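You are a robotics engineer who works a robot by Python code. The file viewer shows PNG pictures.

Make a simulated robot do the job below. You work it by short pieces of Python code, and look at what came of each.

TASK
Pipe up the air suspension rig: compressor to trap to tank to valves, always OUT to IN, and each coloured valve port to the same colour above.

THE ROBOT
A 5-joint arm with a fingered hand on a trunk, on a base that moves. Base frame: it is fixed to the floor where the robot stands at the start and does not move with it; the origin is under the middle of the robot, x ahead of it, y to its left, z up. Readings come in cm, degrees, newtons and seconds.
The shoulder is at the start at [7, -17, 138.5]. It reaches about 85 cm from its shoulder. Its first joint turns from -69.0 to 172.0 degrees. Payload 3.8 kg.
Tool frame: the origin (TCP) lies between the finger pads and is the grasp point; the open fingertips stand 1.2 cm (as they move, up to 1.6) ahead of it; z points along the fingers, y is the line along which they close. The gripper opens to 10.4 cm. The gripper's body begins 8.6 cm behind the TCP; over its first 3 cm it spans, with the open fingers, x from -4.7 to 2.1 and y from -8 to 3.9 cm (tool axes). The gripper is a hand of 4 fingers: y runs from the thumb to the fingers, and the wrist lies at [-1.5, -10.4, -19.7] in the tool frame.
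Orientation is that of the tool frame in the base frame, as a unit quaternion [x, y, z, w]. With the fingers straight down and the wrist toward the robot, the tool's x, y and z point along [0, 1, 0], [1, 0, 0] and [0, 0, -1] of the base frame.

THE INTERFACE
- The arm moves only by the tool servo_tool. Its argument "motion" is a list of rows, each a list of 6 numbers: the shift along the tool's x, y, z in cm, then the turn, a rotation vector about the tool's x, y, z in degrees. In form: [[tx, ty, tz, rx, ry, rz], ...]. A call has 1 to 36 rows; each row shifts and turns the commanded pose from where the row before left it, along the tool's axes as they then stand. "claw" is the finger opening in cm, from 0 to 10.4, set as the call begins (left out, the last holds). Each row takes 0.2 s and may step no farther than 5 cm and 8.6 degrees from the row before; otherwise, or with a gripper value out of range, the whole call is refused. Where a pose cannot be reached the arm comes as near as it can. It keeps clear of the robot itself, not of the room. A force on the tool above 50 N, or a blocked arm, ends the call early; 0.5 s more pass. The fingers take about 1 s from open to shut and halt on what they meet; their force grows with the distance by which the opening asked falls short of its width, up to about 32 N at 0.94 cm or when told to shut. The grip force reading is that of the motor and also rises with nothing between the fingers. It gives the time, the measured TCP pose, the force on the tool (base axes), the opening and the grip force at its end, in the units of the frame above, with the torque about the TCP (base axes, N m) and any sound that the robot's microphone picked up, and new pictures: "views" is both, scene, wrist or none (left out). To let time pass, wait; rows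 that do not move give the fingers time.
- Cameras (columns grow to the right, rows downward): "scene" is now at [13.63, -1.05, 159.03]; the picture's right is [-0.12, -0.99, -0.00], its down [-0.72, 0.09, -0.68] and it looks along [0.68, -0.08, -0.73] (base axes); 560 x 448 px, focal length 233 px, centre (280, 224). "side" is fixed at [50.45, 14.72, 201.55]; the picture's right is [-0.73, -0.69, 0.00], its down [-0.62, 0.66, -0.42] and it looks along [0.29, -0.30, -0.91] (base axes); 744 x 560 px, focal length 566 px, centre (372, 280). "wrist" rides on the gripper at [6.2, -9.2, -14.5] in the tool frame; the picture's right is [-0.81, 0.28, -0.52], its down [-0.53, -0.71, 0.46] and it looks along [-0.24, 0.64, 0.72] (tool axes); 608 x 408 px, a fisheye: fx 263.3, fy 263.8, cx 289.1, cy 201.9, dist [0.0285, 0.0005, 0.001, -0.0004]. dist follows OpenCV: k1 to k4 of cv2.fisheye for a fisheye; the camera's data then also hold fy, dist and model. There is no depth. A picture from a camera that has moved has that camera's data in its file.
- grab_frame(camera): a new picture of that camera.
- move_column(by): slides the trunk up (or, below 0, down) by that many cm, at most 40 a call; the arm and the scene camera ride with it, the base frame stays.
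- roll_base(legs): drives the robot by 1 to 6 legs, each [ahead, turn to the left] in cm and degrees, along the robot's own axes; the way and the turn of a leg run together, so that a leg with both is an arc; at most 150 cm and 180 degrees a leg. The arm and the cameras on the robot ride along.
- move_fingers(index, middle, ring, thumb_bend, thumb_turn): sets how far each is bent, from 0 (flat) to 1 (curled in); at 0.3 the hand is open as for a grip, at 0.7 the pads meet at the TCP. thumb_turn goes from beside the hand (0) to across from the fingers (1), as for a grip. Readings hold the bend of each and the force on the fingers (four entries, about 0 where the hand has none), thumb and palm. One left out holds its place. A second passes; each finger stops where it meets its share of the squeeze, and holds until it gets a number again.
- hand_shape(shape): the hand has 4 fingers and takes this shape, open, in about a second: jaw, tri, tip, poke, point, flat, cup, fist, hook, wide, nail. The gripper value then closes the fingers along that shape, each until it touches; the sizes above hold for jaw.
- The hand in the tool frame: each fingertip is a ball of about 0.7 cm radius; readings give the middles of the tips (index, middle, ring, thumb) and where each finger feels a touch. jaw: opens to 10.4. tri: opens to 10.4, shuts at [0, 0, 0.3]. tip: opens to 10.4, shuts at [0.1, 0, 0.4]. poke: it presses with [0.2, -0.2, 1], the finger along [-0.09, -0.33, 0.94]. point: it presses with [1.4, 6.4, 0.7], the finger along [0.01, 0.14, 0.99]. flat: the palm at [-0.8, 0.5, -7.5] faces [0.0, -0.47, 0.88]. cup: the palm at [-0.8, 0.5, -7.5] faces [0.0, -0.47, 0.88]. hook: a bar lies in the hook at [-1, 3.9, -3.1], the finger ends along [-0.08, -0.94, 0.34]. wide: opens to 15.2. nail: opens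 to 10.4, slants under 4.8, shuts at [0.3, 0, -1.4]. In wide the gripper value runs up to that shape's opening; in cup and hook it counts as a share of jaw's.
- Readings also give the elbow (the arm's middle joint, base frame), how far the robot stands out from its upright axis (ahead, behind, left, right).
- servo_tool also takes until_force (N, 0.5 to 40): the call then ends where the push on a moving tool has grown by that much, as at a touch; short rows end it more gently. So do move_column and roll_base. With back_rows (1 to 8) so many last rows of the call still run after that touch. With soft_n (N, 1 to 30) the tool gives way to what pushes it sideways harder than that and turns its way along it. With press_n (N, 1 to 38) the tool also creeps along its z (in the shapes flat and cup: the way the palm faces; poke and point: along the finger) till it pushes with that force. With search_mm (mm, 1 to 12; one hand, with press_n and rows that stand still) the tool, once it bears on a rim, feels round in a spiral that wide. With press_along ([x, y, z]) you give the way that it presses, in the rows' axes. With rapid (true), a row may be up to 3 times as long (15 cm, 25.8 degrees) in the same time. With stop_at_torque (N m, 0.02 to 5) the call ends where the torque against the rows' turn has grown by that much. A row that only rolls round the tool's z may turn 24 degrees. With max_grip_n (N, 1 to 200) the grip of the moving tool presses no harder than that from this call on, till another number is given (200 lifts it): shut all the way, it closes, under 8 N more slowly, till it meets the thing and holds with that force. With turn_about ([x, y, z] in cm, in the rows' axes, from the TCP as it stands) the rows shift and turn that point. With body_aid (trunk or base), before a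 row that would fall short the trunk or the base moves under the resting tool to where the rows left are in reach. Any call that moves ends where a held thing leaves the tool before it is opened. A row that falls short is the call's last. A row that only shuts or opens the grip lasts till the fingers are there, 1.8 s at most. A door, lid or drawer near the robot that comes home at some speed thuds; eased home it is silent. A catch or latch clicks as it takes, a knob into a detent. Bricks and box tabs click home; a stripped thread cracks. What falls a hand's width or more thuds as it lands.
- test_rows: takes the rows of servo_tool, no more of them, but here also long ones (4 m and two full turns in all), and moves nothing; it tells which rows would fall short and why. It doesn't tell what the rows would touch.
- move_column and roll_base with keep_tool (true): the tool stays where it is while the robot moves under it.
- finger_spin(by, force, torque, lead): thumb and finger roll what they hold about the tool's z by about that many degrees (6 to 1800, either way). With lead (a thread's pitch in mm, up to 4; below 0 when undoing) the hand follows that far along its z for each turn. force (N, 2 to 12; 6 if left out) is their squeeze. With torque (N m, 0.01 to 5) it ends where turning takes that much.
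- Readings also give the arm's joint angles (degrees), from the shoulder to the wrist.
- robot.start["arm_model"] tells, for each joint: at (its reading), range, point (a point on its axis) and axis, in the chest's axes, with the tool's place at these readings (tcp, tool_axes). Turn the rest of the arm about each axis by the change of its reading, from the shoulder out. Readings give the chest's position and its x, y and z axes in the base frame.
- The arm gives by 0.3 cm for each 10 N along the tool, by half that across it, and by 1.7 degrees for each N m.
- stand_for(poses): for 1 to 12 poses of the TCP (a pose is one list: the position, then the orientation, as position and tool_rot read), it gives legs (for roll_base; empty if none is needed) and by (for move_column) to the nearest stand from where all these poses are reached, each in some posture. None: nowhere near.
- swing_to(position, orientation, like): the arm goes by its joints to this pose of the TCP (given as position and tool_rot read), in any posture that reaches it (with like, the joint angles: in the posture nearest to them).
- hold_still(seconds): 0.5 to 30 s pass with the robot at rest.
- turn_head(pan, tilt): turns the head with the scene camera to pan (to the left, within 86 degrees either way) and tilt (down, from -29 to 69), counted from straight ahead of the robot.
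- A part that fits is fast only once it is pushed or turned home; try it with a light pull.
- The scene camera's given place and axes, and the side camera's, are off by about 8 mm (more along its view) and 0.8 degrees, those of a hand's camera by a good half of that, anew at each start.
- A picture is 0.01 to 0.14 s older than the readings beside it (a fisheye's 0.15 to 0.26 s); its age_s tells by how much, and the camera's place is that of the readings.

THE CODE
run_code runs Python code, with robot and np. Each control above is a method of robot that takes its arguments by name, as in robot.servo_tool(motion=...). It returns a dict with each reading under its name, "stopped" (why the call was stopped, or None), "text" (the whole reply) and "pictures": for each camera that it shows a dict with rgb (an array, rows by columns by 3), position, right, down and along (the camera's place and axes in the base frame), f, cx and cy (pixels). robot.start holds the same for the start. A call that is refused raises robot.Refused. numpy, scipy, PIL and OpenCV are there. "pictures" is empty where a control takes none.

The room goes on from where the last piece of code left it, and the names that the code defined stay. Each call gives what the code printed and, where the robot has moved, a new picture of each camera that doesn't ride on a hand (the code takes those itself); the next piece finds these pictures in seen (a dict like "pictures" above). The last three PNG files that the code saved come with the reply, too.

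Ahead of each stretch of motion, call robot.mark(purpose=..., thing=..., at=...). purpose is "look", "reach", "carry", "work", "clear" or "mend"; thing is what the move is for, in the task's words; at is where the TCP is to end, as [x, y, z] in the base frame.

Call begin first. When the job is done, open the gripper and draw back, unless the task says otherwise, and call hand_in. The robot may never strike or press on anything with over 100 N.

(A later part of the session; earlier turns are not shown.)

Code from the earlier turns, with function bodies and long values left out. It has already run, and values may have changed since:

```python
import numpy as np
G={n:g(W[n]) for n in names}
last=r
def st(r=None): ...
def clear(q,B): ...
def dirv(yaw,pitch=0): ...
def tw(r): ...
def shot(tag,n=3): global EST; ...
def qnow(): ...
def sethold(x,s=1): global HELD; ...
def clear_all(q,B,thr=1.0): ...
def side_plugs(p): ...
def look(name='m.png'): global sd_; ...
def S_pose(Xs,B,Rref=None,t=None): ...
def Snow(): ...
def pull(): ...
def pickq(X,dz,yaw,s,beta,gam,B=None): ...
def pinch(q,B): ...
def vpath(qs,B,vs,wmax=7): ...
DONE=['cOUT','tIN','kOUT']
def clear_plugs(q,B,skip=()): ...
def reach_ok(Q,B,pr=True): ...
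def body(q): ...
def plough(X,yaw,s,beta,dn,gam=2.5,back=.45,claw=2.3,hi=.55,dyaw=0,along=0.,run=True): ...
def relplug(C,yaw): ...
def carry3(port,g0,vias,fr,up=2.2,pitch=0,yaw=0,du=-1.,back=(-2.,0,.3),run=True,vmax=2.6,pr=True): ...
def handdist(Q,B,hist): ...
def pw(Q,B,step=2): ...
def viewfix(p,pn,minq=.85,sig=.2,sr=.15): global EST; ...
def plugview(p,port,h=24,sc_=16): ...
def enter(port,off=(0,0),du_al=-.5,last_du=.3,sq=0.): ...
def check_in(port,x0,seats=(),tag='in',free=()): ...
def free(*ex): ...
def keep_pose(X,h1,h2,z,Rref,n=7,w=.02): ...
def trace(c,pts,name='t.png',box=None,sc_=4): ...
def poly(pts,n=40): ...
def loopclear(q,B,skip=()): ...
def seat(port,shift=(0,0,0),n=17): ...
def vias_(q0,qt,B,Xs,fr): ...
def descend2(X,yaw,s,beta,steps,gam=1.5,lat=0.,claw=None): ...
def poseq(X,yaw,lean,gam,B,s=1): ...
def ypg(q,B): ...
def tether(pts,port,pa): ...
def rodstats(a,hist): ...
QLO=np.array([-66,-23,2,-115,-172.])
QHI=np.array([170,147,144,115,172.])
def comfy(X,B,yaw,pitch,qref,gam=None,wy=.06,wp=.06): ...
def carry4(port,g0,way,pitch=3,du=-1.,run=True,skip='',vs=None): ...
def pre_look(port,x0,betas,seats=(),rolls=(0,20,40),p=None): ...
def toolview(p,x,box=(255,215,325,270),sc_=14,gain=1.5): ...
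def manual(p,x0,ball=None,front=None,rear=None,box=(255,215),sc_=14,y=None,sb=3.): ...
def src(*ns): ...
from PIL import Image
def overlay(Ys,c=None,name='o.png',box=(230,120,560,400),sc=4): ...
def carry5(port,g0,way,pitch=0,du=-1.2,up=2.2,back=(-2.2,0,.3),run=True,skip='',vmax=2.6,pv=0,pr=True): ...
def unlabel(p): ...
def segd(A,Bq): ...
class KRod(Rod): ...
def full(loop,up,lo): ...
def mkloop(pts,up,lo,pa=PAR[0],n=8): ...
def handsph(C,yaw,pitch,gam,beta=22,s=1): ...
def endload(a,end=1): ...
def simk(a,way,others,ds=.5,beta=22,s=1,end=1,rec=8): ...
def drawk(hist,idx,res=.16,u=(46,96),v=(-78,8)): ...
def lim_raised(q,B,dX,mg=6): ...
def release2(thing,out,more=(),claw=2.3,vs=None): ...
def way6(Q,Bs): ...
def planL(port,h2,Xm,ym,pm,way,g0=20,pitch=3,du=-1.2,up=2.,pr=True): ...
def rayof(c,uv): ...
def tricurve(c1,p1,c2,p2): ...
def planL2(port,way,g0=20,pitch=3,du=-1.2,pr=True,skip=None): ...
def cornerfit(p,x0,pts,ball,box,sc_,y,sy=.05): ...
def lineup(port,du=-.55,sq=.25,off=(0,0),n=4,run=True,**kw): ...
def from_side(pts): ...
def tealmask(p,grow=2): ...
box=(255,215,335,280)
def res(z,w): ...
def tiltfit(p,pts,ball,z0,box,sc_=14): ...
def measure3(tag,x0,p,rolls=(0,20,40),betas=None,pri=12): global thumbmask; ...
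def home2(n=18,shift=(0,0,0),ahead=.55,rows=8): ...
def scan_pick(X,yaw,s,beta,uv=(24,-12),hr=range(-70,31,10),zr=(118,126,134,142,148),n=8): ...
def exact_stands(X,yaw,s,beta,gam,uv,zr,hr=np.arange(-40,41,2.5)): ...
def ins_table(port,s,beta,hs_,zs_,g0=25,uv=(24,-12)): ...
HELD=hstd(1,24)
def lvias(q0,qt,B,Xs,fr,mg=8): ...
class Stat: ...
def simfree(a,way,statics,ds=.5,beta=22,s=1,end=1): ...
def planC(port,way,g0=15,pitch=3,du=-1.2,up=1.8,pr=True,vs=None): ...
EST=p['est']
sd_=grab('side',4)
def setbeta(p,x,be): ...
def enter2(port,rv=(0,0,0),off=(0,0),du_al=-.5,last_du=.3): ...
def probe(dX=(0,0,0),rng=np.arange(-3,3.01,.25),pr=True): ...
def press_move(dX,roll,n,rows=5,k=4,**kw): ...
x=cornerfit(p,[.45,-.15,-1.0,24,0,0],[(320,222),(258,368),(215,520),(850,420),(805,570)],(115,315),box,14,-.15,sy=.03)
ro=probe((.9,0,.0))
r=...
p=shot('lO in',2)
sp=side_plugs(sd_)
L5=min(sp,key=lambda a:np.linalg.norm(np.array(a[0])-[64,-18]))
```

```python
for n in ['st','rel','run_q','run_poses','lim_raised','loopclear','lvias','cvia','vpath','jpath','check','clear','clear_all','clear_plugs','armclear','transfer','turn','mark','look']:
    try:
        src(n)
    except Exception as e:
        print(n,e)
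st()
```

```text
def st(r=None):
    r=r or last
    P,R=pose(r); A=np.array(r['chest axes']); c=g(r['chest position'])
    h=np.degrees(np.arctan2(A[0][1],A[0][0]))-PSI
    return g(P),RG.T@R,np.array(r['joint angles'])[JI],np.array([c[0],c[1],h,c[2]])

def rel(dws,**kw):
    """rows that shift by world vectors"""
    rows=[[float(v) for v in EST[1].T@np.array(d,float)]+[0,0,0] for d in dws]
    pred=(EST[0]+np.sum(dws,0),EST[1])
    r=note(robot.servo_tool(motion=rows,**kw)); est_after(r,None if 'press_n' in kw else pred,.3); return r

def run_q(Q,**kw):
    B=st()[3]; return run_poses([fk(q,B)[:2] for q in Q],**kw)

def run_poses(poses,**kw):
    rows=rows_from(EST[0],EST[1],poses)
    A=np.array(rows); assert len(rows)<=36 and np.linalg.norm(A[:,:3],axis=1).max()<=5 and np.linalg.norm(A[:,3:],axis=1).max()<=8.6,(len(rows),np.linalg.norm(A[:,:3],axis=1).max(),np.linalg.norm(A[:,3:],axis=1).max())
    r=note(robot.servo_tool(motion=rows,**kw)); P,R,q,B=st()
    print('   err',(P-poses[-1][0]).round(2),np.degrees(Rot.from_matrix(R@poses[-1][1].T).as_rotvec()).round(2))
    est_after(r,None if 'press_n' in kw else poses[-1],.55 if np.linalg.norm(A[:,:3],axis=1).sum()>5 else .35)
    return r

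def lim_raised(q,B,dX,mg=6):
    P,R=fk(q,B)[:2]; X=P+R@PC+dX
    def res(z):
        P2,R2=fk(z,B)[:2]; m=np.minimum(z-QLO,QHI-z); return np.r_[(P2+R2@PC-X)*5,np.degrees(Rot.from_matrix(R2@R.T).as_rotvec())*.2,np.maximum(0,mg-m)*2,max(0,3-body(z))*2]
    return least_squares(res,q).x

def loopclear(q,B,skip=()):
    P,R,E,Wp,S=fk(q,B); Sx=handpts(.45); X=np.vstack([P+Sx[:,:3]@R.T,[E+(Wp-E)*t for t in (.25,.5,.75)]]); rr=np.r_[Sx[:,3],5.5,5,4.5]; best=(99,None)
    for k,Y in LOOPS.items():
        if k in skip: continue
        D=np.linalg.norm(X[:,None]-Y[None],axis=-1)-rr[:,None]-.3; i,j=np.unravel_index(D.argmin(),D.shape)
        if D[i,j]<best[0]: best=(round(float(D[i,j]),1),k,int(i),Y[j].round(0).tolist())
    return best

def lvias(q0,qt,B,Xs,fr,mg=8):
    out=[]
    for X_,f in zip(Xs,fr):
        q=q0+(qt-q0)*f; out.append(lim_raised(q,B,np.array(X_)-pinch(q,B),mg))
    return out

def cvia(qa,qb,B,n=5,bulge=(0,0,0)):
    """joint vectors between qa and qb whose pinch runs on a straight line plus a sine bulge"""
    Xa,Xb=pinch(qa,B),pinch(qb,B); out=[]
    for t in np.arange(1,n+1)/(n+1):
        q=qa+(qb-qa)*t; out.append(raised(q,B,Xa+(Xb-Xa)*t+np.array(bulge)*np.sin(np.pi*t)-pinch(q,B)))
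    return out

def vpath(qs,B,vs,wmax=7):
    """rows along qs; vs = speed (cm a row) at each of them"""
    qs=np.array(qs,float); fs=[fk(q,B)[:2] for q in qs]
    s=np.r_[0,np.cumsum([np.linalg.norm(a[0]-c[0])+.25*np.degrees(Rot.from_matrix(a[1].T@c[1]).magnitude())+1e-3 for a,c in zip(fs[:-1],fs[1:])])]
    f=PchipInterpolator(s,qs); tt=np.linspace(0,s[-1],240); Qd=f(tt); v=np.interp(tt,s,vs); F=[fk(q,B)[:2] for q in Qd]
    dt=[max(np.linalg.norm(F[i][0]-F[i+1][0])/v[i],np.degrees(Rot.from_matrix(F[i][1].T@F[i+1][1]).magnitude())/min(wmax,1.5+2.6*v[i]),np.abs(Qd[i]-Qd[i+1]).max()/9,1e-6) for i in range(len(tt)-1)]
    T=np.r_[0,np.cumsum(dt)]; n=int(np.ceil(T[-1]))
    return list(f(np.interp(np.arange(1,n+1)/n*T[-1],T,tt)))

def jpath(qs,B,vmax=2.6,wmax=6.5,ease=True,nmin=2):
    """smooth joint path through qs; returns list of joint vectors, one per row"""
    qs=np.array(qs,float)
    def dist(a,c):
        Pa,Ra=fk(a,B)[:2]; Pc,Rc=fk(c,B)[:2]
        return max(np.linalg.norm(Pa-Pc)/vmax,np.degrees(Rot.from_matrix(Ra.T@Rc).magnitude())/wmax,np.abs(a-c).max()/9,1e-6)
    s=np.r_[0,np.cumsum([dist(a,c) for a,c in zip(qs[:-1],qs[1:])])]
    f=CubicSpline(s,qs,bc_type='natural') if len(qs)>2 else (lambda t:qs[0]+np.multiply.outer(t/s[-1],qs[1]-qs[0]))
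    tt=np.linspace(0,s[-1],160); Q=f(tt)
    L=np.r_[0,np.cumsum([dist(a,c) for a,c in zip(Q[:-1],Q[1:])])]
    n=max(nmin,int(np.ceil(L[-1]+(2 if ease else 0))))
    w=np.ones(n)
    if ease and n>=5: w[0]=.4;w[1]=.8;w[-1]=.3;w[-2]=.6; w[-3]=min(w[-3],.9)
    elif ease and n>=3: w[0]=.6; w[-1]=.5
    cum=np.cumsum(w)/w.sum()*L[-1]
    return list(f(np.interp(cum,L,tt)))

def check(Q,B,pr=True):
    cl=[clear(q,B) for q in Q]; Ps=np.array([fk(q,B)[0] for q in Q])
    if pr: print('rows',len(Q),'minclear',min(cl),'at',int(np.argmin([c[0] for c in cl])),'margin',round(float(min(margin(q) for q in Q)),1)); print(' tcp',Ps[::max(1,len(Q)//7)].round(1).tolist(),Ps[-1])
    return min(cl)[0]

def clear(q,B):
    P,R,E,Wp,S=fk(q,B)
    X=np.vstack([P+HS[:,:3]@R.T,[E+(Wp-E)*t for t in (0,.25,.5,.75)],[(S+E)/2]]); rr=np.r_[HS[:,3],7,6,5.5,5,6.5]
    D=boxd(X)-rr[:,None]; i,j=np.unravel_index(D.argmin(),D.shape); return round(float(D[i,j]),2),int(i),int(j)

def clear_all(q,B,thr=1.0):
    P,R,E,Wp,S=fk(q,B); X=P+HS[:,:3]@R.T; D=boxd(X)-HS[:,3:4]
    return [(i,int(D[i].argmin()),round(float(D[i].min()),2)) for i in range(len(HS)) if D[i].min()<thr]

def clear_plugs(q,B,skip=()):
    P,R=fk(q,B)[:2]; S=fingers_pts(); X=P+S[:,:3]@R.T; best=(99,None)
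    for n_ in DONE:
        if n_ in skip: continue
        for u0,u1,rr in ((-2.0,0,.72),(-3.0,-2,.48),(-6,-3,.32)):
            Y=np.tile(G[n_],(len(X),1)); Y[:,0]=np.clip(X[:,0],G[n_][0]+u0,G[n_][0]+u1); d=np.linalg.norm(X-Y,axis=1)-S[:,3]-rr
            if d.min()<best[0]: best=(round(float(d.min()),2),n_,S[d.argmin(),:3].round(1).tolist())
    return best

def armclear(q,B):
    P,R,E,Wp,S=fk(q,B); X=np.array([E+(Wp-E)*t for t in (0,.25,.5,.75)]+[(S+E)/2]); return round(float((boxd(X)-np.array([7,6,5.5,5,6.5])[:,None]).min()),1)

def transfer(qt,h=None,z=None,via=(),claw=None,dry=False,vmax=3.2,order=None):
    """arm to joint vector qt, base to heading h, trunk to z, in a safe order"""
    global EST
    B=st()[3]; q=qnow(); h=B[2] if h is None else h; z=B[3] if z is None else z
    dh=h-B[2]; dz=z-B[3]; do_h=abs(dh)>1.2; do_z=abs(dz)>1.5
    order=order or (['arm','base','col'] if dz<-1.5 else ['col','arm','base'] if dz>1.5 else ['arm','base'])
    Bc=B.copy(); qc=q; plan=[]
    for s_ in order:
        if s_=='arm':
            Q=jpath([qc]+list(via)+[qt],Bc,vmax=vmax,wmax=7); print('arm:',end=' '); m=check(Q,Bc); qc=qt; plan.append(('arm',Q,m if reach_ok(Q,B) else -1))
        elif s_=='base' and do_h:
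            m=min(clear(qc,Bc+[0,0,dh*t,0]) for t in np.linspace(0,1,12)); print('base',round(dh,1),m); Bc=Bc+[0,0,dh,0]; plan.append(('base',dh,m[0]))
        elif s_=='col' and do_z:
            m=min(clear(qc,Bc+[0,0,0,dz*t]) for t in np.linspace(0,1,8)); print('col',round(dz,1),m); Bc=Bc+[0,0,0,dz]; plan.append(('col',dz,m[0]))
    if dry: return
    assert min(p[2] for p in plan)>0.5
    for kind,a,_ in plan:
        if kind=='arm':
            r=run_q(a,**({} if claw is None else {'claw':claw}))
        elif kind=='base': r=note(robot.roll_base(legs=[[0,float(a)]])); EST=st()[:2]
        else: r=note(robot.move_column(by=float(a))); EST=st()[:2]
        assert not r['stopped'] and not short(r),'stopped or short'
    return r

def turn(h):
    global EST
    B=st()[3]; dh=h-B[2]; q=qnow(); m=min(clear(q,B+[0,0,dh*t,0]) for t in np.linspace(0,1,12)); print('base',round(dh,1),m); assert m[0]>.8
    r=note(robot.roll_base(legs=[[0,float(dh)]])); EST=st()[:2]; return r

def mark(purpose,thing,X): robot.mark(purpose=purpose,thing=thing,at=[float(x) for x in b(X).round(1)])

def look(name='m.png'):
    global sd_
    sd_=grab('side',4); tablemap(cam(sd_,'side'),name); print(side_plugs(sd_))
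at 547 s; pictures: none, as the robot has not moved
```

```python
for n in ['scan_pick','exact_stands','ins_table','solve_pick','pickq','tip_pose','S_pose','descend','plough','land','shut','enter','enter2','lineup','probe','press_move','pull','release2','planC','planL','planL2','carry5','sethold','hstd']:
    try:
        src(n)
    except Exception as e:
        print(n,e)
print(st(), DONE, HELD)
```

```text
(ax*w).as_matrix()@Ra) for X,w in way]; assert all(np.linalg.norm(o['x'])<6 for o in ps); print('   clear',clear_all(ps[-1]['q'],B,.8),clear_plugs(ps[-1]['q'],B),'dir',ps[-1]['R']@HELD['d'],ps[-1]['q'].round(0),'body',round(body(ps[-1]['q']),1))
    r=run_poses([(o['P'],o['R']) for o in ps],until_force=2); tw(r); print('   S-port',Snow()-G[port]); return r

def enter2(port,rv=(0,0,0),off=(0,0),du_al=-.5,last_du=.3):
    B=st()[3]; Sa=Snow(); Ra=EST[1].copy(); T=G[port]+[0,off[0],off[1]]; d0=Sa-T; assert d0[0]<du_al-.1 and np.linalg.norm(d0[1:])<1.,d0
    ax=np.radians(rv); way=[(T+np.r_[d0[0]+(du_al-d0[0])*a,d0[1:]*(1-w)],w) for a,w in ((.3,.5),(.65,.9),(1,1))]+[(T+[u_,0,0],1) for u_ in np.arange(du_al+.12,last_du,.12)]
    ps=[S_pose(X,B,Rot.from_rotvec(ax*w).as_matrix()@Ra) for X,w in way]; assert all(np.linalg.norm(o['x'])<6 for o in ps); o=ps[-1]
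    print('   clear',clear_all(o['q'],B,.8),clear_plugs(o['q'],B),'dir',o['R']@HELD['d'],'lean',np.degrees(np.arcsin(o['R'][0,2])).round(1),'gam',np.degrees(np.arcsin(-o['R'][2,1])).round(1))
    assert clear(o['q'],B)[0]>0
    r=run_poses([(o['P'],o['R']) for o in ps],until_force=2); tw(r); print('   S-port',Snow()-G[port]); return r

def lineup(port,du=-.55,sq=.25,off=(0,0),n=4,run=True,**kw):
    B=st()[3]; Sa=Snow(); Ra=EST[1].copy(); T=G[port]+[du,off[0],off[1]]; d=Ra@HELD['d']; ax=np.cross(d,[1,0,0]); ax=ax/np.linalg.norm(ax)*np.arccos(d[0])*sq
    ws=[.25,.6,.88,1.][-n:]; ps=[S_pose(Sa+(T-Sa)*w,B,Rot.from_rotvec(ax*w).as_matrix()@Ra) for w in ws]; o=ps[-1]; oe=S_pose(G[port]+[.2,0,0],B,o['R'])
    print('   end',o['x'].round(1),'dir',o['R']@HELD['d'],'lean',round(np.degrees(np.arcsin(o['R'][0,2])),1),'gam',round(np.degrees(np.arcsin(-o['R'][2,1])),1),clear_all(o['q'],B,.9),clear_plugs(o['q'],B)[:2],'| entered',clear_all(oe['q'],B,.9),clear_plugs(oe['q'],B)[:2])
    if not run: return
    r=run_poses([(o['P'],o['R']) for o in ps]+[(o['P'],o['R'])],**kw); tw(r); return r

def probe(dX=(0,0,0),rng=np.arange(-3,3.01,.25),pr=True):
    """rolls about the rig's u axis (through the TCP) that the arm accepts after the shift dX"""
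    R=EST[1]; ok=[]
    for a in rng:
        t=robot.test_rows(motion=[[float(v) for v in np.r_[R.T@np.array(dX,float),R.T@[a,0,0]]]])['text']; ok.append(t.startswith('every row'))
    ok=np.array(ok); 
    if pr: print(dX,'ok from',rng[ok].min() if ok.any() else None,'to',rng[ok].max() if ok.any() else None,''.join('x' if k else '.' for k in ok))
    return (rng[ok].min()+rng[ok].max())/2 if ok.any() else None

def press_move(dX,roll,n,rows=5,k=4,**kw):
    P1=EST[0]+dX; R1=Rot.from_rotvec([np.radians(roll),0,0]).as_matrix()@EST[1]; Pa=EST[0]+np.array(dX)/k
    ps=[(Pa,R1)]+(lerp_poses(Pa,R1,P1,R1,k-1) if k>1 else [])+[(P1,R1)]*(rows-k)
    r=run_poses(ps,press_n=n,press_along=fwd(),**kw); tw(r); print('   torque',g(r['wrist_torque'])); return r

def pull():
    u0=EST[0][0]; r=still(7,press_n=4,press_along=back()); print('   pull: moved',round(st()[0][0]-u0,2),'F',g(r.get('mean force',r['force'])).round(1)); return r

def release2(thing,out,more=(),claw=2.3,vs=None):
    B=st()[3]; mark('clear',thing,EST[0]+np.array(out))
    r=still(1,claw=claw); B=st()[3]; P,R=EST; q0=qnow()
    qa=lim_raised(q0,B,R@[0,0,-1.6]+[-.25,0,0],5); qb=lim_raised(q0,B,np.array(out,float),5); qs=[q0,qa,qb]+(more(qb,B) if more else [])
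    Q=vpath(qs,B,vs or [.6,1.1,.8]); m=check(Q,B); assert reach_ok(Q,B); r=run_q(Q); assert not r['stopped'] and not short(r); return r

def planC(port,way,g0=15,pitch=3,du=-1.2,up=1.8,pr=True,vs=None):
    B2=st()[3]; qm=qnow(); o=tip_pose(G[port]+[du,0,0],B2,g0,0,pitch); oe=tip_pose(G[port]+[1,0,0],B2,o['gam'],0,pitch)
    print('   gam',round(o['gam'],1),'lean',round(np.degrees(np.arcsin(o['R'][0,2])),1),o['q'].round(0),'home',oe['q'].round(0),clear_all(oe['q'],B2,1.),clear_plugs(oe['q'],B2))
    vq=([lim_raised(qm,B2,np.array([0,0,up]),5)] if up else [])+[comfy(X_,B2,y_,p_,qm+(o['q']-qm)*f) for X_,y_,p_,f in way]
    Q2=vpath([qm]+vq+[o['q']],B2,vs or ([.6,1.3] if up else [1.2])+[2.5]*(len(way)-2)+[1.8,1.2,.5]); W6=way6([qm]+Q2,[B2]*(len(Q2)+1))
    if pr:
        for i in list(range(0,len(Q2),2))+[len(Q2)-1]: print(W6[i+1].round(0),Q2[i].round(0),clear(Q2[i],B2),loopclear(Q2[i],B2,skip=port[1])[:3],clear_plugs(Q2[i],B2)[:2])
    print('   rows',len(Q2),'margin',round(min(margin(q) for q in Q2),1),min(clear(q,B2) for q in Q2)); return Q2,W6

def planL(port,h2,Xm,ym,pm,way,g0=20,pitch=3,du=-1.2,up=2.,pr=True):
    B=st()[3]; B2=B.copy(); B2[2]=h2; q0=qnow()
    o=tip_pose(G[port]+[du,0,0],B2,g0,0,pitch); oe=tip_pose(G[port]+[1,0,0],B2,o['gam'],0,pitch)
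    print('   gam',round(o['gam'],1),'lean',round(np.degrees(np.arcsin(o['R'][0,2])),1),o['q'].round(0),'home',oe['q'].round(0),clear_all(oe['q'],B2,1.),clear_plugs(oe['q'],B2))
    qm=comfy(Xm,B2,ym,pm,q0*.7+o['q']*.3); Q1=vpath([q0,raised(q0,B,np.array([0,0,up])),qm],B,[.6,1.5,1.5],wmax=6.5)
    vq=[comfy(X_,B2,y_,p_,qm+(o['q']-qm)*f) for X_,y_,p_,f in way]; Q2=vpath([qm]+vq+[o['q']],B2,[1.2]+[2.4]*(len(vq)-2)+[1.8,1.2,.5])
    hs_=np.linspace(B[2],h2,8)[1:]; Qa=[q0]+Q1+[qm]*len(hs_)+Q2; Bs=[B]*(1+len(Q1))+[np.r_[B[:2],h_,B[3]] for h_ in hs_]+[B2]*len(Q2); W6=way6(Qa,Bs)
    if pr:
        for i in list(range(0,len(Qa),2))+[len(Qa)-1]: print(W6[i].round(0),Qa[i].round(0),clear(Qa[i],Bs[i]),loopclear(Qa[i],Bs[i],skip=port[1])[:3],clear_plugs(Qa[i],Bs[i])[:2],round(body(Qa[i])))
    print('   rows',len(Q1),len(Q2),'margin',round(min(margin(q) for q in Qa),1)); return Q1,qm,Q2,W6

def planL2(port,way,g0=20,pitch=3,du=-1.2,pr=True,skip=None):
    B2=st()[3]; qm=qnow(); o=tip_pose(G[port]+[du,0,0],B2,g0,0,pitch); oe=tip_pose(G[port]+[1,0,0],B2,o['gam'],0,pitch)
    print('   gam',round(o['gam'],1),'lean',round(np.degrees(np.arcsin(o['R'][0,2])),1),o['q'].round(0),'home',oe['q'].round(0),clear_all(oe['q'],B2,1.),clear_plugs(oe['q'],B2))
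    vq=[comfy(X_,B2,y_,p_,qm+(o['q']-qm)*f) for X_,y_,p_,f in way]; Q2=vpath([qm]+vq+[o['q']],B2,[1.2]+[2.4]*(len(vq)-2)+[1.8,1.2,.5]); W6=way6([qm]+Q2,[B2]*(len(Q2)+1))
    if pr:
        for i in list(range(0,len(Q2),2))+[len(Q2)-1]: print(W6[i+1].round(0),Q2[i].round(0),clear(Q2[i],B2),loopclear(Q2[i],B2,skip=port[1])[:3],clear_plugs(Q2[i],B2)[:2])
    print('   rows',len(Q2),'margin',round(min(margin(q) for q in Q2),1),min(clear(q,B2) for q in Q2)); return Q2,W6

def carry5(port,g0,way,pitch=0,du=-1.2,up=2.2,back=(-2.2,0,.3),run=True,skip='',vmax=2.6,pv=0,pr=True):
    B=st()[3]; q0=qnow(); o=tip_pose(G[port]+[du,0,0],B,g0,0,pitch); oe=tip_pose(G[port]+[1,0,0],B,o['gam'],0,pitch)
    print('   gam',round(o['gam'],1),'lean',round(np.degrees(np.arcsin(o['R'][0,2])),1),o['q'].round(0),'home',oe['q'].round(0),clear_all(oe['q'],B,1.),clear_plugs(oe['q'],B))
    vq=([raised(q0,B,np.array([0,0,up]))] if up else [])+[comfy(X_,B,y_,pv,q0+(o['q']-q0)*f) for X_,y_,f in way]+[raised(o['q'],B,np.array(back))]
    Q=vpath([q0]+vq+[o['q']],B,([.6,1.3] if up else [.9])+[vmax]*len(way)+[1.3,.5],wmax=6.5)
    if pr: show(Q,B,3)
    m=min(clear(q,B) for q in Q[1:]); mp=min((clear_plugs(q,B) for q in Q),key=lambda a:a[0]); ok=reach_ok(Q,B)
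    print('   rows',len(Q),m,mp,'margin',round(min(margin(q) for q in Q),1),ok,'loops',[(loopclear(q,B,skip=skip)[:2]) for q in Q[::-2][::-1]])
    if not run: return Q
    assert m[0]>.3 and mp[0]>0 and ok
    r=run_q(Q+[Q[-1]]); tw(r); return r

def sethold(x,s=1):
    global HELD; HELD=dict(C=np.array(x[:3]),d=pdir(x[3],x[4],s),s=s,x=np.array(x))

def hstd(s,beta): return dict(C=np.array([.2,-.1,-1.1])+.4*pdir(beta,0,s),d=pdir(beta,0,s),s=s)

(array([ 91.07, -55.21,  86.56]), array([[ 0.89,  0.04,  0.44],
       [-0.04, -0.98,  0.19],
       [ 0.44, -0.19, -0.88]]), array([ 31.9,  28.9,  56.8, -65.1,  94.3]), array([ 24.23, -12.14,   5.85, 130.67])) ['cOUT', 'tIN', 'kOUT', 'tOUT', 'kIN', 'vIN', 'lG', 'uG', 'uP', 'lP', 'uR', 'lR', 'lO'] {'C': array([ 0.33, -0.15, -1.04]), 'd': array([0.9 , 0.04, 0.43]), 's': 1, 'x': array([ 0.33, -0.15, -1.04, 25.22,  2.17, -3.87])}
at 547 s; pictures: none, as the robot has not moved
```

```python
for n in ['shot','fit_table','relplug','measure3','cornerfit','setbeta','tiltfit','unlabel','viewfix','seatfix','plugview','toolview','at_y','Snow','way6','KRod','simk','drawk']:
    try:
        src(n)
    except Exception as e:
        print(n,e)
look()
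```

```text
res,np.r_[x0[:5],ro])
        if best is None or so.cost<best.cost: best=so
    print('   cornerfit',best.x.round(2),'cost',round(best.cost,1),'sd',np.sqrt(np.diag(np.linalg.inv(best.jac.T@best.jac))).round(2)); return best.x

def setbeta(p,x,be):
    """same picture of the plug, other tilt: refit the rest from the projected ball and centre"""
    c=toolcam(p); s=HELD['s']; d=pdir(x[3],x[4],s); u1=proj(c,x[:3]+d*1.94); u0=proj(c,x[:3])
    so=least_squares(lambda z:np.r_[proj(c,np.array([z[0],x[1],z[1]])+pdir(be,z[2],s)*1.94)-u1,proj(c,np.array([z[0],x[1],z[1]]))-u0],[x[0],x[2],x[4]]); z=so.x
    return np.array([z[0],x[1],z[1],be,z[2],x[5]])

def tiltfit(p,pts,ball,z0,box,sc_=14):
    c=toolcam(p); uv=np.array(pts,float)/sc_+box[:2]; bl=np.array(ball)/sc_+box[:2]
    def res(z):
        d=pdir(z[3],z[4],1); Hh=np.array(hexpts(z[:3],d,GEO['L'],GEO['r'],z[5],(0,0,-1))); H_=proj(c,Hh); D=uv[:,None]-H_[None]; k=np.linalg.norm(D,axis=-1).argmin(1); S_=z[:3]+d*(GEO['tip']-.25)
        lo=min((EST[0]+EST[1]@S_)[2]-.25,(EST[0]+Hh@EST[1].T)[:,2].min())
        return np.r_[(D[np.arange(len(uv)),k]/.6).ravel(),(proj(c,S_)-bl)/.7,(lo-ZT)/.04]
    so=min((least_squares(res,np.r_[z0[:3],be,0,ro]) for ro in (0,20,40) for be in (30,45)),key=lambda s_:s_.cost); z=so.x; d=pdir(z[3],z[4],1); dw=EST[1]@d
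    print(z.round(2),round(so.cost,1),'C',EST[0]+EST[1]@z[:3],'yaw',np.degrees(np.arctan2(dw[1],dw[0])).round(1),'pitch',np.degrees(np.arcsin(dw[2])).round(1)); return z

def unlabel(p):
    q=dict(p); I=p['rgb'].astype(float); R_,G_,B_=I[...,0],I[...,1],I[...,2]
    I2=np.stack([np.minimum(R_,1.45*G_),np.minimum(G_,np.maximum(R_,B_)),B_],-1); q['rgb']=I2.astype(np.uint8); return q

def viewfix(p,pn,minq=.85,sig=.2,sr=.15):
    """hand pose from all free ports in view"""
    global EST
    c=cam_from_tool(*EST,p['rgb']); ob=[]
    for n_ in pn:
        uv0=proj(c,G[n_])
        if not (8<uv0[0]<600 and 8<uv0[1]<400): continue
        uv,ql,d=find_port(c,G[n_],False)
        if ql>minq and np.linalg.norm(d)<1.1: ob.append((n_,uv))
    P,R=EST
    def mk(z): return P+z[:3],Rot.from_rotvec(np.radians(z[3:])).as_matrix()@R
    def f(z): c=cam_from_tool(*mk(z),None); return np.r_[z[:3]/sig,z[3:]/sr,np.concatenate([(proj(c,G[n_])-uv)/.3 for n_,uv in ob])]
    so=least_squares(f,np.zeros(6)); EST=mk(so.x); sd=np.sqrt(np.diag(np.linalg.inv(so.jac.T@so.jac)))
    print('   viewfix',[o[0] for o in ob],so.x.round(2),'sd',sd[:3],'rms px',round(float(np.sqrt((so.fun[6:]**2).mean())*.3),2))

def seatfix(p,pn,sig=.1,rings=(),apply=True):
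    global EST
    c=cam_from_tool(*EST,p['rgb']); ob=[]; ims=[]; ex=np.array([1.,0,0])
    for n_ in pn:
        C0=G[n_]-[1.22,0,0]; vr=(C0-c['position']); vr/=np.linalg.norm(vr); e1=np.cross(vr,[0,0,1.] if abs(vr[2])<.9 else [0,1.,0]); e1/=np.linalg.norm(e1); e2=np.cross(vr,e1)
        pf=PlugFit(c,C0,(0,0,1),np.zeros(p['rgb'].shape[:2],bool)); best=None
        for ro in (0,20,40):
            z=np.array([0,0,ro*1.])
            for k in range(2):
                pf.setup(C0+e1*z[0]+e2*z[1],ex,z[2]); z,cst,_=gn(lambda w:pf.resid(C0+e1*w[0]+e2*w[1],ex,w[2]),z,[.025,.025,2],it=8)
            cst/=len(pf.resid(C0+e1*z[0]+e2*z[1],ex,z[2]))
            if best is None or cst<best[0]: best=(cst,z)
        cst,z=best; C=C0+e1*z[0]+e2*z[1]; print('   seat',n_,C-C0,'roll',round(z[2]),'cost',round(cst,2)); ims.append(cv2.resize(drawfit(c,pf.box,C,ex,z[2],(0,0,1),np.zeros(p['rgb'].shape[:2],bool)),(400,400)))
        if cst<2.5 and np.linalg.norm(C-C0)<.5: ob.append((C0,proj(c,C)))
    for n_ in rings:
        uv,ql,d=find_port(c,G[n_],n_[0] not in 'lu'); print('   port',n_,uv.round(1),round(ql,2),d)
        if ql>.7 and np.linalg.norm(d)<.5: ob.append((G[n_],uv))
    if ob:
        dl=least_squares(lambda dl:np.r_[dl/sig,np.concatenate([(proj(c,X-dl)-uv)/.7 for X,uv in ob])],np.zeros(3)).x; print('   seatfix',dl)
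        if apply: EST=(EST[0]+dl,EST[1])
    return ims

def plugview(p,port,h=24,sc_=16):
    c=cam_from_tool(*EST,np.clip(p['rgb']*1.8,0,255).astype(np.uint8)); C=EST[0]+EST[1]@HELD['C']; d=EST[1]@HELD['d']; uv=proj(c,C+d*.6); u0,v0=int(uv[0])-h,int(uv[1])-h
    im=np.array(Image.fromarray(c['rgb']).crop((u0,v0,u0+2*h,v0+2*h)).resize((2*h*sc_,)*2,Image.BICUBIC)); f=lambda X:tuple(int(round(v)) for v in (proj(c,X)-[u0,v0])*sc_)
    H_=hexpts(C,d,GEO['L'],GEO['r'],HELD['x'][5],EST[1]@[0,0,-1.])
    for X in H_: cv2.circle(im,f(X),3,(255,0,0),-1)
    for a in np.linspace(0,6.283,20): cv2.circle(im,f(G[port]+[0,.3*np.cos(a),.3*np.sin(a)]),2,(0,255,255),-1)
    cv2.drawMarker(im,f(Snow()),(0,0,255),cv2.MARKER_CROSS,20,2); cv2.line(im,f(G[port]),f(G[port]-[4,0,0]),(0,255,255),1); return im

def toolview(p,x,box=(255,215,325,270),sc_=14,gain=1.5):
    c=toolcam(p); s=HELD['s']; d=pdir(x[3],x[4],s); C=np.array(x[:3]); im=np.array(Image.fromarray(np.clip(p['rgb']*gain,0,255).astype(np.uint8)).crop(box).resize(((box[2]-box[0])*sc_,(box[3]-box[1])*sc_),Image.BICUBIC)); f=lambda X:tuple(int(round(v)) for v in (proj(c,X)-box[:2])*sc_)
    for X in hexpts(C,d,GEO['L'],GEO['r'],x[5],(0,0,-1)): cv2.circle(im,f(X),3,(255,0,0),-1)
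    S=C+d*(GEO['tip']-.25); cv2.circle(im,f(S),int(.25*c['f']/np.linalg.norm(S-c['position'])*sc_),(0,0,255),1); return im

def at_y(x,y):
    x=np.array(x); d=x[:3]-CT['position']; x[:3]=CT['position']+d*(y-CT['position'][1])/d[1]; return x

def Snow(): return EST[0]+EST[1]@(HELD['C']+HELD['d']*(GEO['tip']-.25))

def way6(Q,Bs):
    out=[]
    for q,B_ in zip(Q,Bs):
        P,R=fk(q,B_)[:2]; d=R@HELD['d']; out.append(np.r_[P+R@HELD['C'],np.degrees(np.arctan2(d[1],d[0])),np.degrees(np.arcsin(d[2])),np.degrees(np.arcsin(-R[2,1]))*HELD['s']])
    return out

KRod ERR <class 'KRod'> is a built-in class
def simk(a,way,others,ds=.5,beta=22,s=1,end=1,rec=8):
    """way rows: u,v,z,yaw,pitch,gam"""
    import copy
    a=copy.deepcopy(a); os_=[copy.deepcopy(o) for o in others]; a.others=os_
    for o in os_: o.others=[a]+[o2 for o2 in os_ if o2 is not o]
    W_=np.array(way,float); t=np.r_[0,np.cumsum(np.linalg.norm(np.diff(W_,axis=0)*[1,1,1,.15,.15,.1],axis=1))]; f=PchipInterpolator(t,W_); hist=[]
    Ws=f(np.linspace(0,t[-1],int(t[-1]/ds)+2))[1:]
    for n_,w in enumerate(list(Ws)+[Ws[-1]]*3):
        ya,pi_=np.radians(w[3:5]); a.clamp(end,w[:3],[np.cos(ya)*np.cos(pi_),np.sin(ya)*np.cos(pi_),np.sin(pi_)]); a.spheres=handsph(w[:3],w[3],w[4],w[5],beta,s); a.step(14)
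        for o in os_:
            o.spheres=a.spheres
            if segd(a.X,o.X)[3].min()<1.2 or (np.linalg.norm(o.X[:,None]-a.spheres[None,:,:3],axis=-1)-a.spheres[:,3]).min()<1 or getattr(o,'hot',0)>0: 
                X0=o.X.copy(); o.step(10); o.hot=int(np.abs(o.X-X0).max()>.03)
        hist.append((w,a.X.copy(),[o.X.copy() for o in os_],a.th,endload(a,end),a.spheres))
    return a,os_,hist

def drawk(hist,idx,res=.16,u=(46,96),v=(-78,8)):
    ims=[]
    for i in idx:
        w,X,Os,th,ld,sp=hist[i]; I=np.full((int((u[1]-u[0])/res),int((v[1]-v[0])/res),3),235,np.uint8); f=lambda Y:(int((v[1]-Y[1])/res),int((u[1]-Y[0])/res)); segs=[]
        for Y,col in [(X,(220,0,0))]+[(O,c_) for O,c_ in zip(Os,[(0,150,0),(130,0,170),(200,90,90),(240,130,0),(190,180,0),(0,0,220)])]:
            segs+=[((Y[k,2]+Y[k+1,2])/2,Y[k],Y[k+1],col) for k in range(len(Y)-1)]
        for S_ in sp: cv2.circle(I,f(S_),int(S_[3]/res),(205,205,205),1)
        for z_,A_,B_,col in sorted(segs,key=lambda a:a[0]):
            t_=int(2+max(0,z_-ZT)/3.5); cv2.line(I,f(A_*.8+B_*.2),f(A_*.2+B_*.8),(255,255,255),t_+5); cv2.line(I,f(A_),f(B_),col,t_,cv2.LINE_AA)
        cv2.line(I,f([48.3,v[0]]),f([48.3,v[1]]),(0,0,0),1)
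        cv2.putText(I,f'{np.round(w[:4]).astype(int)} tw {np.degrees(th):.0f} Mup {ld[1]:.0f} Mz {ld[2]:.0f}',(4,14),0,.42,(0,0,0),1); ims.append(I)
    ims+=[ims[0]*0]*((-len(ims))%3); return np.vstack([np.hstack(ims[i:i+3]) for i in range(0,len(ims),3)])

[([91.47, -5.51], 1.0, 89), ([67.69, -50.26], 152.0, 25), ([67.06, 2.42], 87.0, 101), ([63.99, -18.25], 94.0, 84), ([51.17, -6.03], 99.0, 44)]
at 547 s; pictures: m.png
```

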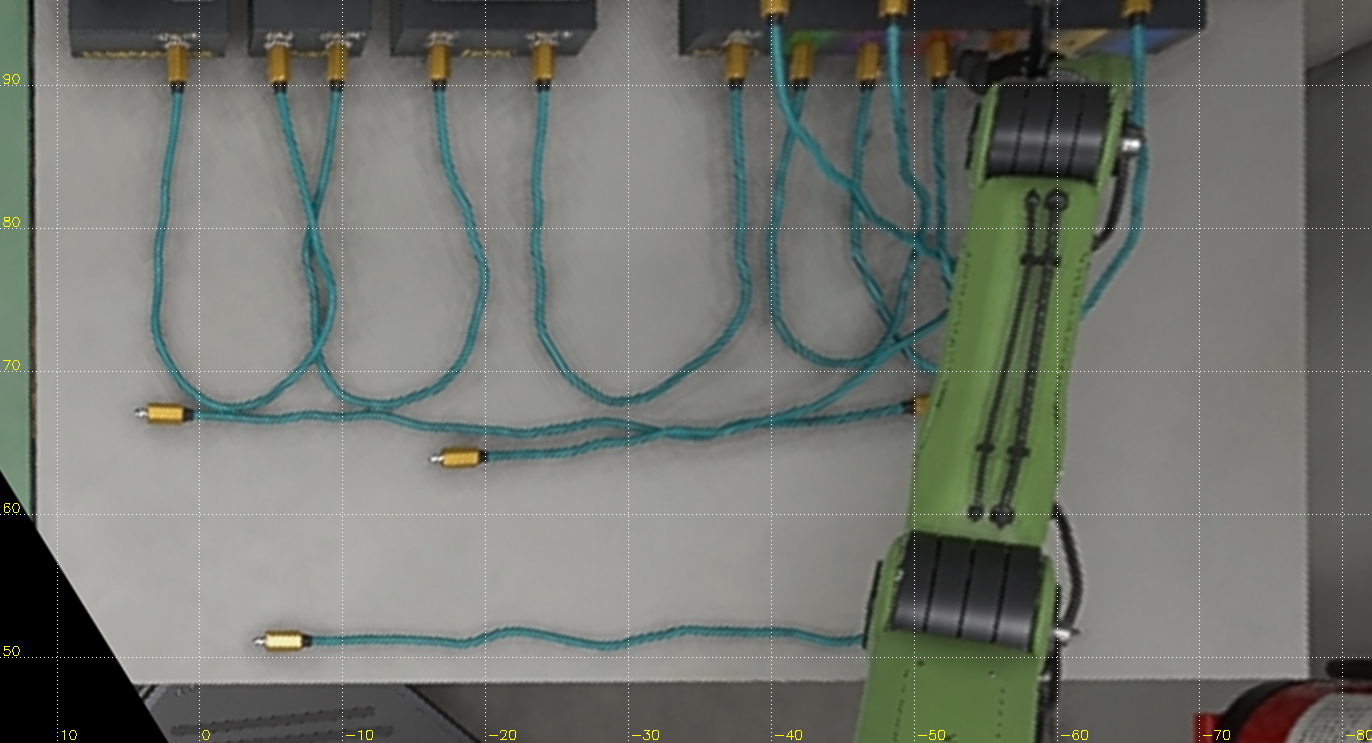

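```python
L5=np.array([63.98,-18.23]); B=st()[3]
for be in (22,26,29):
    print(be); scan_pick(L5,95,1,be,uv=B[:2],hr=range(16,50,4),zr=(130.7,),n=5)
ins_table('uO',1,18,(16,22,25,28,31),(130.7,),0,uv=B[:2])
print(QLO,QHI)
```

```text
22
   (np.float64(0.0), 36, 130.7, array([ 0.3,  0.1, -0.1]), array([-48.,  47., 129., -42.,  85.]), 15.1, 45)
   (np.float64(9.6), 32, 130.7, array([-8.3, -0.9, -0.3]), array([-41.,  35., 131., -51.,  75.]), 13.7, 34)
   (np.float64(20.8), 28, 130.7, array([-12.2,  -1. ,  -2.9]), array([-35.,  25., 131., -59.,  63.]), 12.9, 25)
   (np.float64(26.4), 40, 130.7, array([ 5.3,  2.4, -6.7]), array([-51.,  55., 131., -47.,  88.]), 16.8, 51)
   (np.float64(27.0), 24, 130.7, array([-13.3,  -0.9,  -4.8]), array([-30.,  17., 131., -63.,  52.]), 12.5, 18)
26
   (np.float64(1.0), 36, 130.7, array([ 2.1,  0.4, -0.9]), array([-49.,  50., 127., -36.,  89.]), 15.1, 47)
   (np.float64(9.1), 32, 130.7, array([-8.1, -0.9,  0.7]), array([-43.,  38., 129., -43.,  81.]), 13.5, 36)
   (np.float64(25.7), 28, 130.7, array([-14.1,  -1.2,  -1.9]), array([-37.,  27., 130., -53.,  69.]), 12.6, 26)
   (np.float64(36.5), 24, 130.7, array([-16.2,  -1.1,  -4.6]), array([-31.,  18., 130., -59.,  58.]), 12.3, 19)
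   (np.float64(42.2), 20, 130.7, array([-16.6,  -0.9,  -6.4]), array([-27.,  12., 130., -63.,  47.]), 12.0, 12)
29
   (np.float64(2.9), 36, 130.7, array([ 3.6,  0.6, -1.6]), array([-50.,  52., 126., -31.,  91.]), 15.1, 49)
   (np.float64(7.8), 32, 130.7, array([-7.5, -0.8,  1. ]), array([-45.,  40., 127., -38.,  85.]), 13.2, 38)
   (np.float64(28.0), 28, 130.7, array([-14.9,  -1.2,  -1. ]), array([-38.,  28., 129., -47.,  74.]), 12.4, 28)
   (np.float64(43.0), 24, 130.7, array([-18. ,  -1.2,  -4. ]), array([-33.,  19., 130., -55.,  62.]), 12.0, 19)
   (np.float64(51.8), 20, 130.7, array([-18.9,  -1. ,  -6.3]), array([-28.,  12., 129., -60.,  51.]), 11.9, 12)
   uO 130.7 16 gam 3.3 [ 29.  39.  81. -99.  96.] body 51 [] (1.67, 'uP') 12.9 (2.1, 'P', 1)
   uO 130.7 22 gam -4.8 [  20.   47.   85. -100.  102.] body 56 [] (2.0, 'uG') 13.0 (2.2, 'G', 9)
   uO 130.7 25 gam -9.2 [  15.   51.   86. -101.  106.] body 59 [] (1.91, 'uG') 13.1 (2.2, 'G', 9)
   uO 130.7 28 gam -13.9 [  10.   55.   87. -101.  110.] body 64 [] (1.75, 'uG') 12.8 (2.0, 'G', 36)
   uO 130.7 31 gam -18.9 [   4.   58.   88. -102.  114.] body 68 [] (1.55, 'uG') 12.5 (1.8, 'G', 37)
[ -66.  -23.    2. -115. -172.] [170. 147. 144. 115. 172.]
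at 547 s; pictures: none, as the robot has not moved
```

```python
B=st()[3]; q0=qnow(); P,R=EST
B2=B.copy(); B2[2]=35.5
qt=pickq(L5-dirv(95)[:2]*.45,5.5,95,1,26,2.,B2)
print('qt pinch now',pinch(qt,B),'after',pinch(qt,B2), pinch(q0,B))
qa=lim_raised(q0,B,R@[0,0,-1.8]+[-.3,-.2,0],5)
Xs=[(88.3,-54.2,92),(85,-52,99),(79,-50.5,104),(70,-48,103.5),(61,-42,96)]
vq=lvias(q0,qt,B,Xs,[0.02,.08,.25,.5,.8])
Q=vpath([q0,qa]+vq+[qt],B,[.6,1.1,2.,2.8,3.2,3.2,3.,1.5])
for q in Q: print(pinch(q,B).round(1),q.round(0),clear(q,B),loopclear(q,B),clear_plugs(q,B,skip=('lO',))[:2],round(body(q)))
print(reach_ok(Q,B))
```

```text
pickq [ 64.  -18.7] 5.5 True [-2.9  1.4 -8.8] [-50.  62. 141. -58. 100.]
qt pinch now [ 55.57 -37.51  91.4 ] after [ 64.02 -18.68  91.4 ] [ 90.54 -55.45  87.98]
[ 90.2 -55.8  88.4] [ 31.  29.  59. -66.  95.] (1.03, 17, 13) (0.2, 'P', 14, [84.0, -57.0, 100.0]) (0.78, 'uP') 42
[ 89.8 -56.   89. ] [ 30.  30.  61. -68.  95.] (1.37, 17, 13) (-0.1, 'P', 14, [84.0, -57.0, 100.0]) (0.64, 'uP') 42
[ 89.3 -55.9  89.8] [ 29.  30.  64. -70.  96.] (1.82, 17, 13) (-0.1, 'P', 14, [83.0, -57.0, 99.0]) (0.76, 'uP') 42
[ 88.8 -55.1  90.7] [ 27.  30.  69. -73.  96.] (2.34, 17, 13) (-0.3, 'P', 13, [84.0, -57.0, 100.0]) (0.04, 'uP') 41
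[ 88.3 -54.2  92. ] [ 26.  31.  74. -77.  96.] (2.97, 17, 13) (-0.6, 'P', 13, [84.0, -57.0, 100.0]) (-0.13, 'uP') 41
[ 87.6 -53.4  93.8] [ 25.  31.  79. -81.  96.] (3.77, 17, 13) (0.2, 'P', 0, [86.0, -57.0, 100.0]) (0.09, 'uP') 41
[ 86.7 -52.8  95.8] [ 24.  32.  85. -86.  96.] (4.85, 2, 11) (-0.8, 'P', 30, [86.0, -57.0, 100.0]) (-0.51, 'uP') 42
[ 85.6 -52.3  97.9] [ 23.  33.  90. -90.  96.] (5.58, 2, 11) (-0.6, 'P', 1, [86.0, -57.0, 100.0]) (0.07, 'uP') 42
[ 84.2 -51.7 100.1] [ 21.  34.  97. -95.  96.] (7.02, 2, 11) (0.8, 'P', 25, [84.0, -57.0, 100.0]) (1.62, 'uP') 44
[ 82.  -51.2 102. ] [ 18.  36. 105. -99.  96.] (9.06, 2, 11) (3.1, 'P', 2, [83.0, -57.0, 99.0]) (4.23, 'uP') 45
[ 79.6 -50.7 103.6] [  15.   39.  113. -102.   95.] (11.52, 2, 11) (5.4, 'G', 9, [80.0, -44.0, 98.0]) (7.12, 'uP') 47
[ 77.1 -49.7 104.9] [   9.   42.  121. -102.   96.] (14.0, 2, 13) (6.6, 'R', 9, [77.0, -44.0, 97.0]) (10.06, 'uP') 52
[ 74.2 -48.4 105. ] [   2.   46.  129. -101.   97.] (16.64, 2, 13) (7.3, 'R', 32, [76.0, -45.0, 97.0]) (12.88, 'uP') 56
[ 71.3 -47.7 104.3] [  -6.   50.  135. -100.  100.] (18.08, 9, 0) (7.9, 'R', 31, [76.0, -46.0, 97.0]) (15.21, 'uG') 60
[ 68.9 -48.6 102.7] [-14.  55. 136. -98. 103.] (16.39, 9, 0) (8.2, 'R', 19, [75.0, -48.0, 96.0]) (16.55, 'uP') 65
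[ 67.3 -49.3 101.3] [-22.  62. 137. -93. 110.] (14.95, 9, 0) (8.3, 'R', 19, [74.0, -49.0, 95.0]) (17.36, 'uP') 65
[ 66.1 -48.9 100. ] [-31.  70. 137. -86. 117.] (13.64, 9, 0) (8.1, 'R', 21, [74.0, -49.0, 95.0]) (17.88, 'uP') 71
[ 65.  -47.5  98.4] [-39.  78. 138. -78. 124.] (12.27, 9, 0) (7.5, 'R', 2, [74.0, -50.0, 94.0]) (18.67, 'uP') 77
[ 63.8 -45.6  96.9] [-46.  84. 138. -72. 130.] (11.01, 9, 0) (7.3, 'G', 2, [72.0, -46.0, 92.0]) (19.61, 'uG') 82
[ 62.4 -43.5  95.5] [-50.  89. 138. -66. 135.] (10.02, 9, 0) (7.0, 'G', 2, [71.0, -46.0, 91.0]) (20.05, 'uG') 85
[ 61.1 -41.3  94.8] [-52.  89. 139. -61. 135.] (9.17, 2, 0) (7.5, 'G', 26, [71.0, -46.0, 91.0]) (20.78, 'uG') 85
[ 59.4 -40.3  93.8] [-52.  83. 140. -60. 126.] (8.05, 2, 0) (8.3, 'G', 1, [71.0, -45.0, 90.0]) (22.41, 'uG') 79
[ 57.9 -39.4  92.8] [-51.  76. 140. -59. 117.] (7.11, 2, 0) (9.2, 'G', 1, [71.0, -45.0, 90.0]) (23.9, 'uG') 72
[ 56.6 -38.5  92.1] [-51.  69. 141. -58. 108.] (6.32, 2, 0) (10.1, 'G', 1, [70.0, -45.0, 89.0]) (25.22, 'uG') 65
[ 55.6 -37.5  91.4] [-50.  62. 141. -58. 100.] (5.67, 2, 0) (11.1, 'G', 1, [70.0, -45.0, 89.0]) (26.03, 'lG') 59
   TEST would fall short: row 19 (row 19: the arm can't take that pose from this posture; short by 2.7 cm and 7.0 degrees; no clear posture reaches the last pose from here; with body_aid the robot looks for a place from which the rows are in reach)
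fingertips at the last pose, as now bent (base frame): [[62.9, -25.7, 91.3], [61.3, -27.9, 95.4], [60.6, -29.6, 95.6], [60.9, -24.9, 91.6]]
False
at 547 s; pictures: scene, side
```

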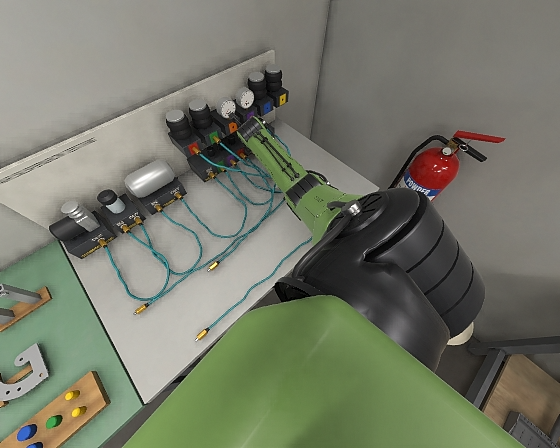

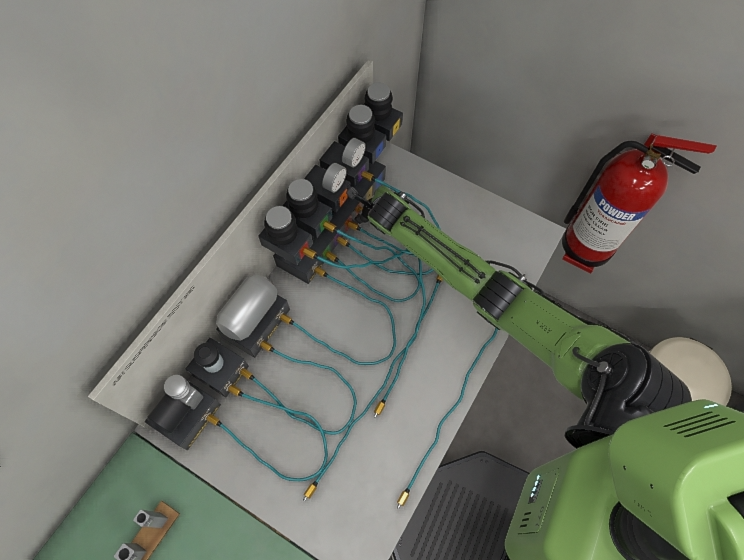

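```python
qt=pickq(L5-dirv(95)[:2]*.45+[.3,0],3.6,95,1,26,2.,B2)
qa=lim_raised(q0,B,np.array([-.7,.1,1.7]),5)
Xs=[(88.9,-53.9,91.8),(87.2,-52.2,95.2),(84.5,-51,99.5),(78.5,-49.5,103)]
vq=lvias(q0,qt,B,Xs,[0.01,.03,.08,.25])
qm=vq[-1]*.5+qt*.5; print(pinch(qm,B),qm)
vq.append(lim_raised(qm,B,np.array([0,0,99.5-pinch(qm,B)[2]]),6))
Q=vpath([q0,qa]+vq+[qt],B,[.6,1.1,1.8,2.5,3.2,3.2,3.2,1.5])
for q in Q: print(pinch(q,B).round(1),q.round(0),clear(q,B),loopclear(q,B),clear_plugs(q,B,skip=('lO',))[:2],round(body(q)))
print(reach_ok(Q,B))
```

```text
pickq [ 64.3 -18.7] 3.6 True [ 0.   1.3 -6.7] [-50.  60. 136. -50.  96.]
[ 69.97 -46.86  94.73] [-19.44  49.42 126.18 -75.6   95.79]
[ 90.3 -55.5  88.6] [ 31.  29.  59. -67.  95.] (0.95, 2, 9) (0.3, 'P', 14, [84.0, -57.0, 100.0]) (0.77, 'uP') 42
[ 90.  -55.5  89.3] [ 30.  30.  62. -69.  95.] (1.22, 17, 13) (0.1, 'P', 14, [84.0, -57.0, 100.0]) (0.69, 'uP') 42
[ 89.6 -55.1  90.2] [ 29.  30.  65. -71.  95.] (1.57, 17, 13) (0.2, 'P', 13, [86.0, -57.0, 100.0]) (0.31, 'uP') 41
[ 89.2 -54.3  91.2] [ 28.  30.  69. -74.  96.] (2.06, 17, 13) (-0.4, 'P', 13, [86.0, -57.0, 100.0]) (-0.27, 'uP') 41
[ 88.6 -53.5  92.6] [ 27.  30.  75. -78.  96.] (2.72, 17, 13) (-0.2, 'P', 13, [86.0, -57.0, 100.0]) (-0.03, 'uP') 41
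[ 87.7 -52.6  94.2] [ 25.  31.  80. -82.  97.] (3.83, 17, 13) (0.1, 'P', 0, [87.0, -57.0, 100.0]) (-0.11, 'uP') 41
[ 86.6 -51.8  96.2] [ 24.  31.  86. -87.  97.] (4.83, 2, 11) (-0.1, 'P', 29, [86.0, -57.0, 100.0]) (-0.05, 'uP') 41
[ 85.2 -51.3  98.5] [ 22.  33.  93. -92.  97.] (6.01, 2, 11) (-0.2, 'P', 1, [86.0, -57.0, 100.0]) (0.46, 'uP') 42
[ 83.3 -50.6 100.8] [ 20.  34. 101. -97.  96.] (7.78, 2, 11) (2.2, 'P', 25, [84.0, -57.0, 100.0]) (3.04, 'uP') 43
[ 80.8 -49.8 102.4] [  16.   37.  110. -100.   96.] (10.2, 2, 11) (4.0, 'G', 9, [80.0, -44.0, 98.0]) (6.0, 'uP') 45
[ 77.8 -49.5 103. ] [  10.   40.  118. -101.   95.] (13.05, 2, 11) (4.9, 'R', 9, [77.0, -44.0, 97.0]) (8.69, 'uP') 49
[ 75.4 -49.6 102.8] [  2.  45. 123. -98.  97.] (15.23, 2, 11) (5.0, 'R', 34, [76.0, -45.0, 97.0]) (10.59, 'uP') 55
[ 73.5 -49.1 102.2] [ -5.  49. 128. -93.  98.] (16.08, 9, 0) (5.2, 'R', 31, [76.0, -46.0, 97.0]) (12.12, 'uP') 59
[ 71.7 -48.  101.2] [-12.  53. 131. -88.  99.] (14.9, 9, 0) (5.3, 'R', 19, [76.0, -47.0, 96.0]) (13.46, 'uP') 63
[ 69.8 -46.8  99.3] [-19.  55. 133. -83. 100.] (13.08, 9, 0) (4.7, 'R', 22, [75.0, -48.0, 96.0]) (14.9, 'uP') 61
[ 67.9 -45.7  97.3] [-24.  56. 134. -78. 100.] (11.22, 9, 0) (4.5, 'R', 2, [74.0, -49.0, 95.0]) (16.23, 'uG') 57
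[ 66.1 -44.6  95.6] [-29.  57. 134. -74. 100.] (9.66, 9, 0) (4.8, 'G', 2, [73.0, -46.0, 93.0]) (17.24, 'uG') 57
[ 64.4 -43.6  94.2] [-33.  58. 135. -71.  99.] (8.36, 9, 0) (4.8, 'G', 2, [71.0, -46.0, 91.0]) (18.51, 'uG') 58
[ 62.7 -42.5  92.9] [-37.  58. 135. -67.  99.] (7.27, 9, 0) (5.5, 'G', 2, [71.0, -45.0, 90.0]) (19.92, 'uG') 58
[ 61.1 -41.5  91.9] [-40.  59. 136. -63.  99.] (6.38, 9, 0) (6.2, 'G', 1, [71.0, -45.0, 90.0]) (21.37, 'uG') 58
[ 59.6 -40.6  91.1] [-43.  59. 136. -60.  98.] (5.58, 2, 0) (7.0, 'G', 1, [71.0, -45.0, 90.0]) (22.55, 'lG') 58
[ 58.2 -39.6  90.4] [-46.  60. 136. -57.  98.] (4.81, 2, 0) (8.0, 'G', 1, [70.0, -45.0, 89.0]) (23.5, 'lG') 57
[ 56.9 -38.6  89.9] [-48.  60. 136. -53.  97.] (4.21, 2, 0) (9.1, 'G', 1, [70.0, -44.0, 88.0]) (24.45, 'lG') 57
[ 55.8 -37.7  89.5] [-50.  60. 136. -50.  96.] (3.78, 2, 0) (10.1, 'G', 1, [70.0, -44.0, 88.0]) (25.36, 'lG') 56
   TEST would fall short: row 24 (row 24: the arm can't take that pose from this posture; short by 1.5 cm and 3.0 degrees; no clear posture reaches the last pose from here; it does with the tool turned by [3.0, 14.0, 5.0] degrees about the base axes; with body_aid the robot looks for a place from which the rows are in reach)
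fingertips at the last pose, as now bent (base frame): [[63.2, -25.7, 89.4], [61.6, -28.1, 93.4], [61.0, -29.9, 93.5], [61.1, -25.0, 89.7]]
False
at 547 s; pictures: scene, side
```

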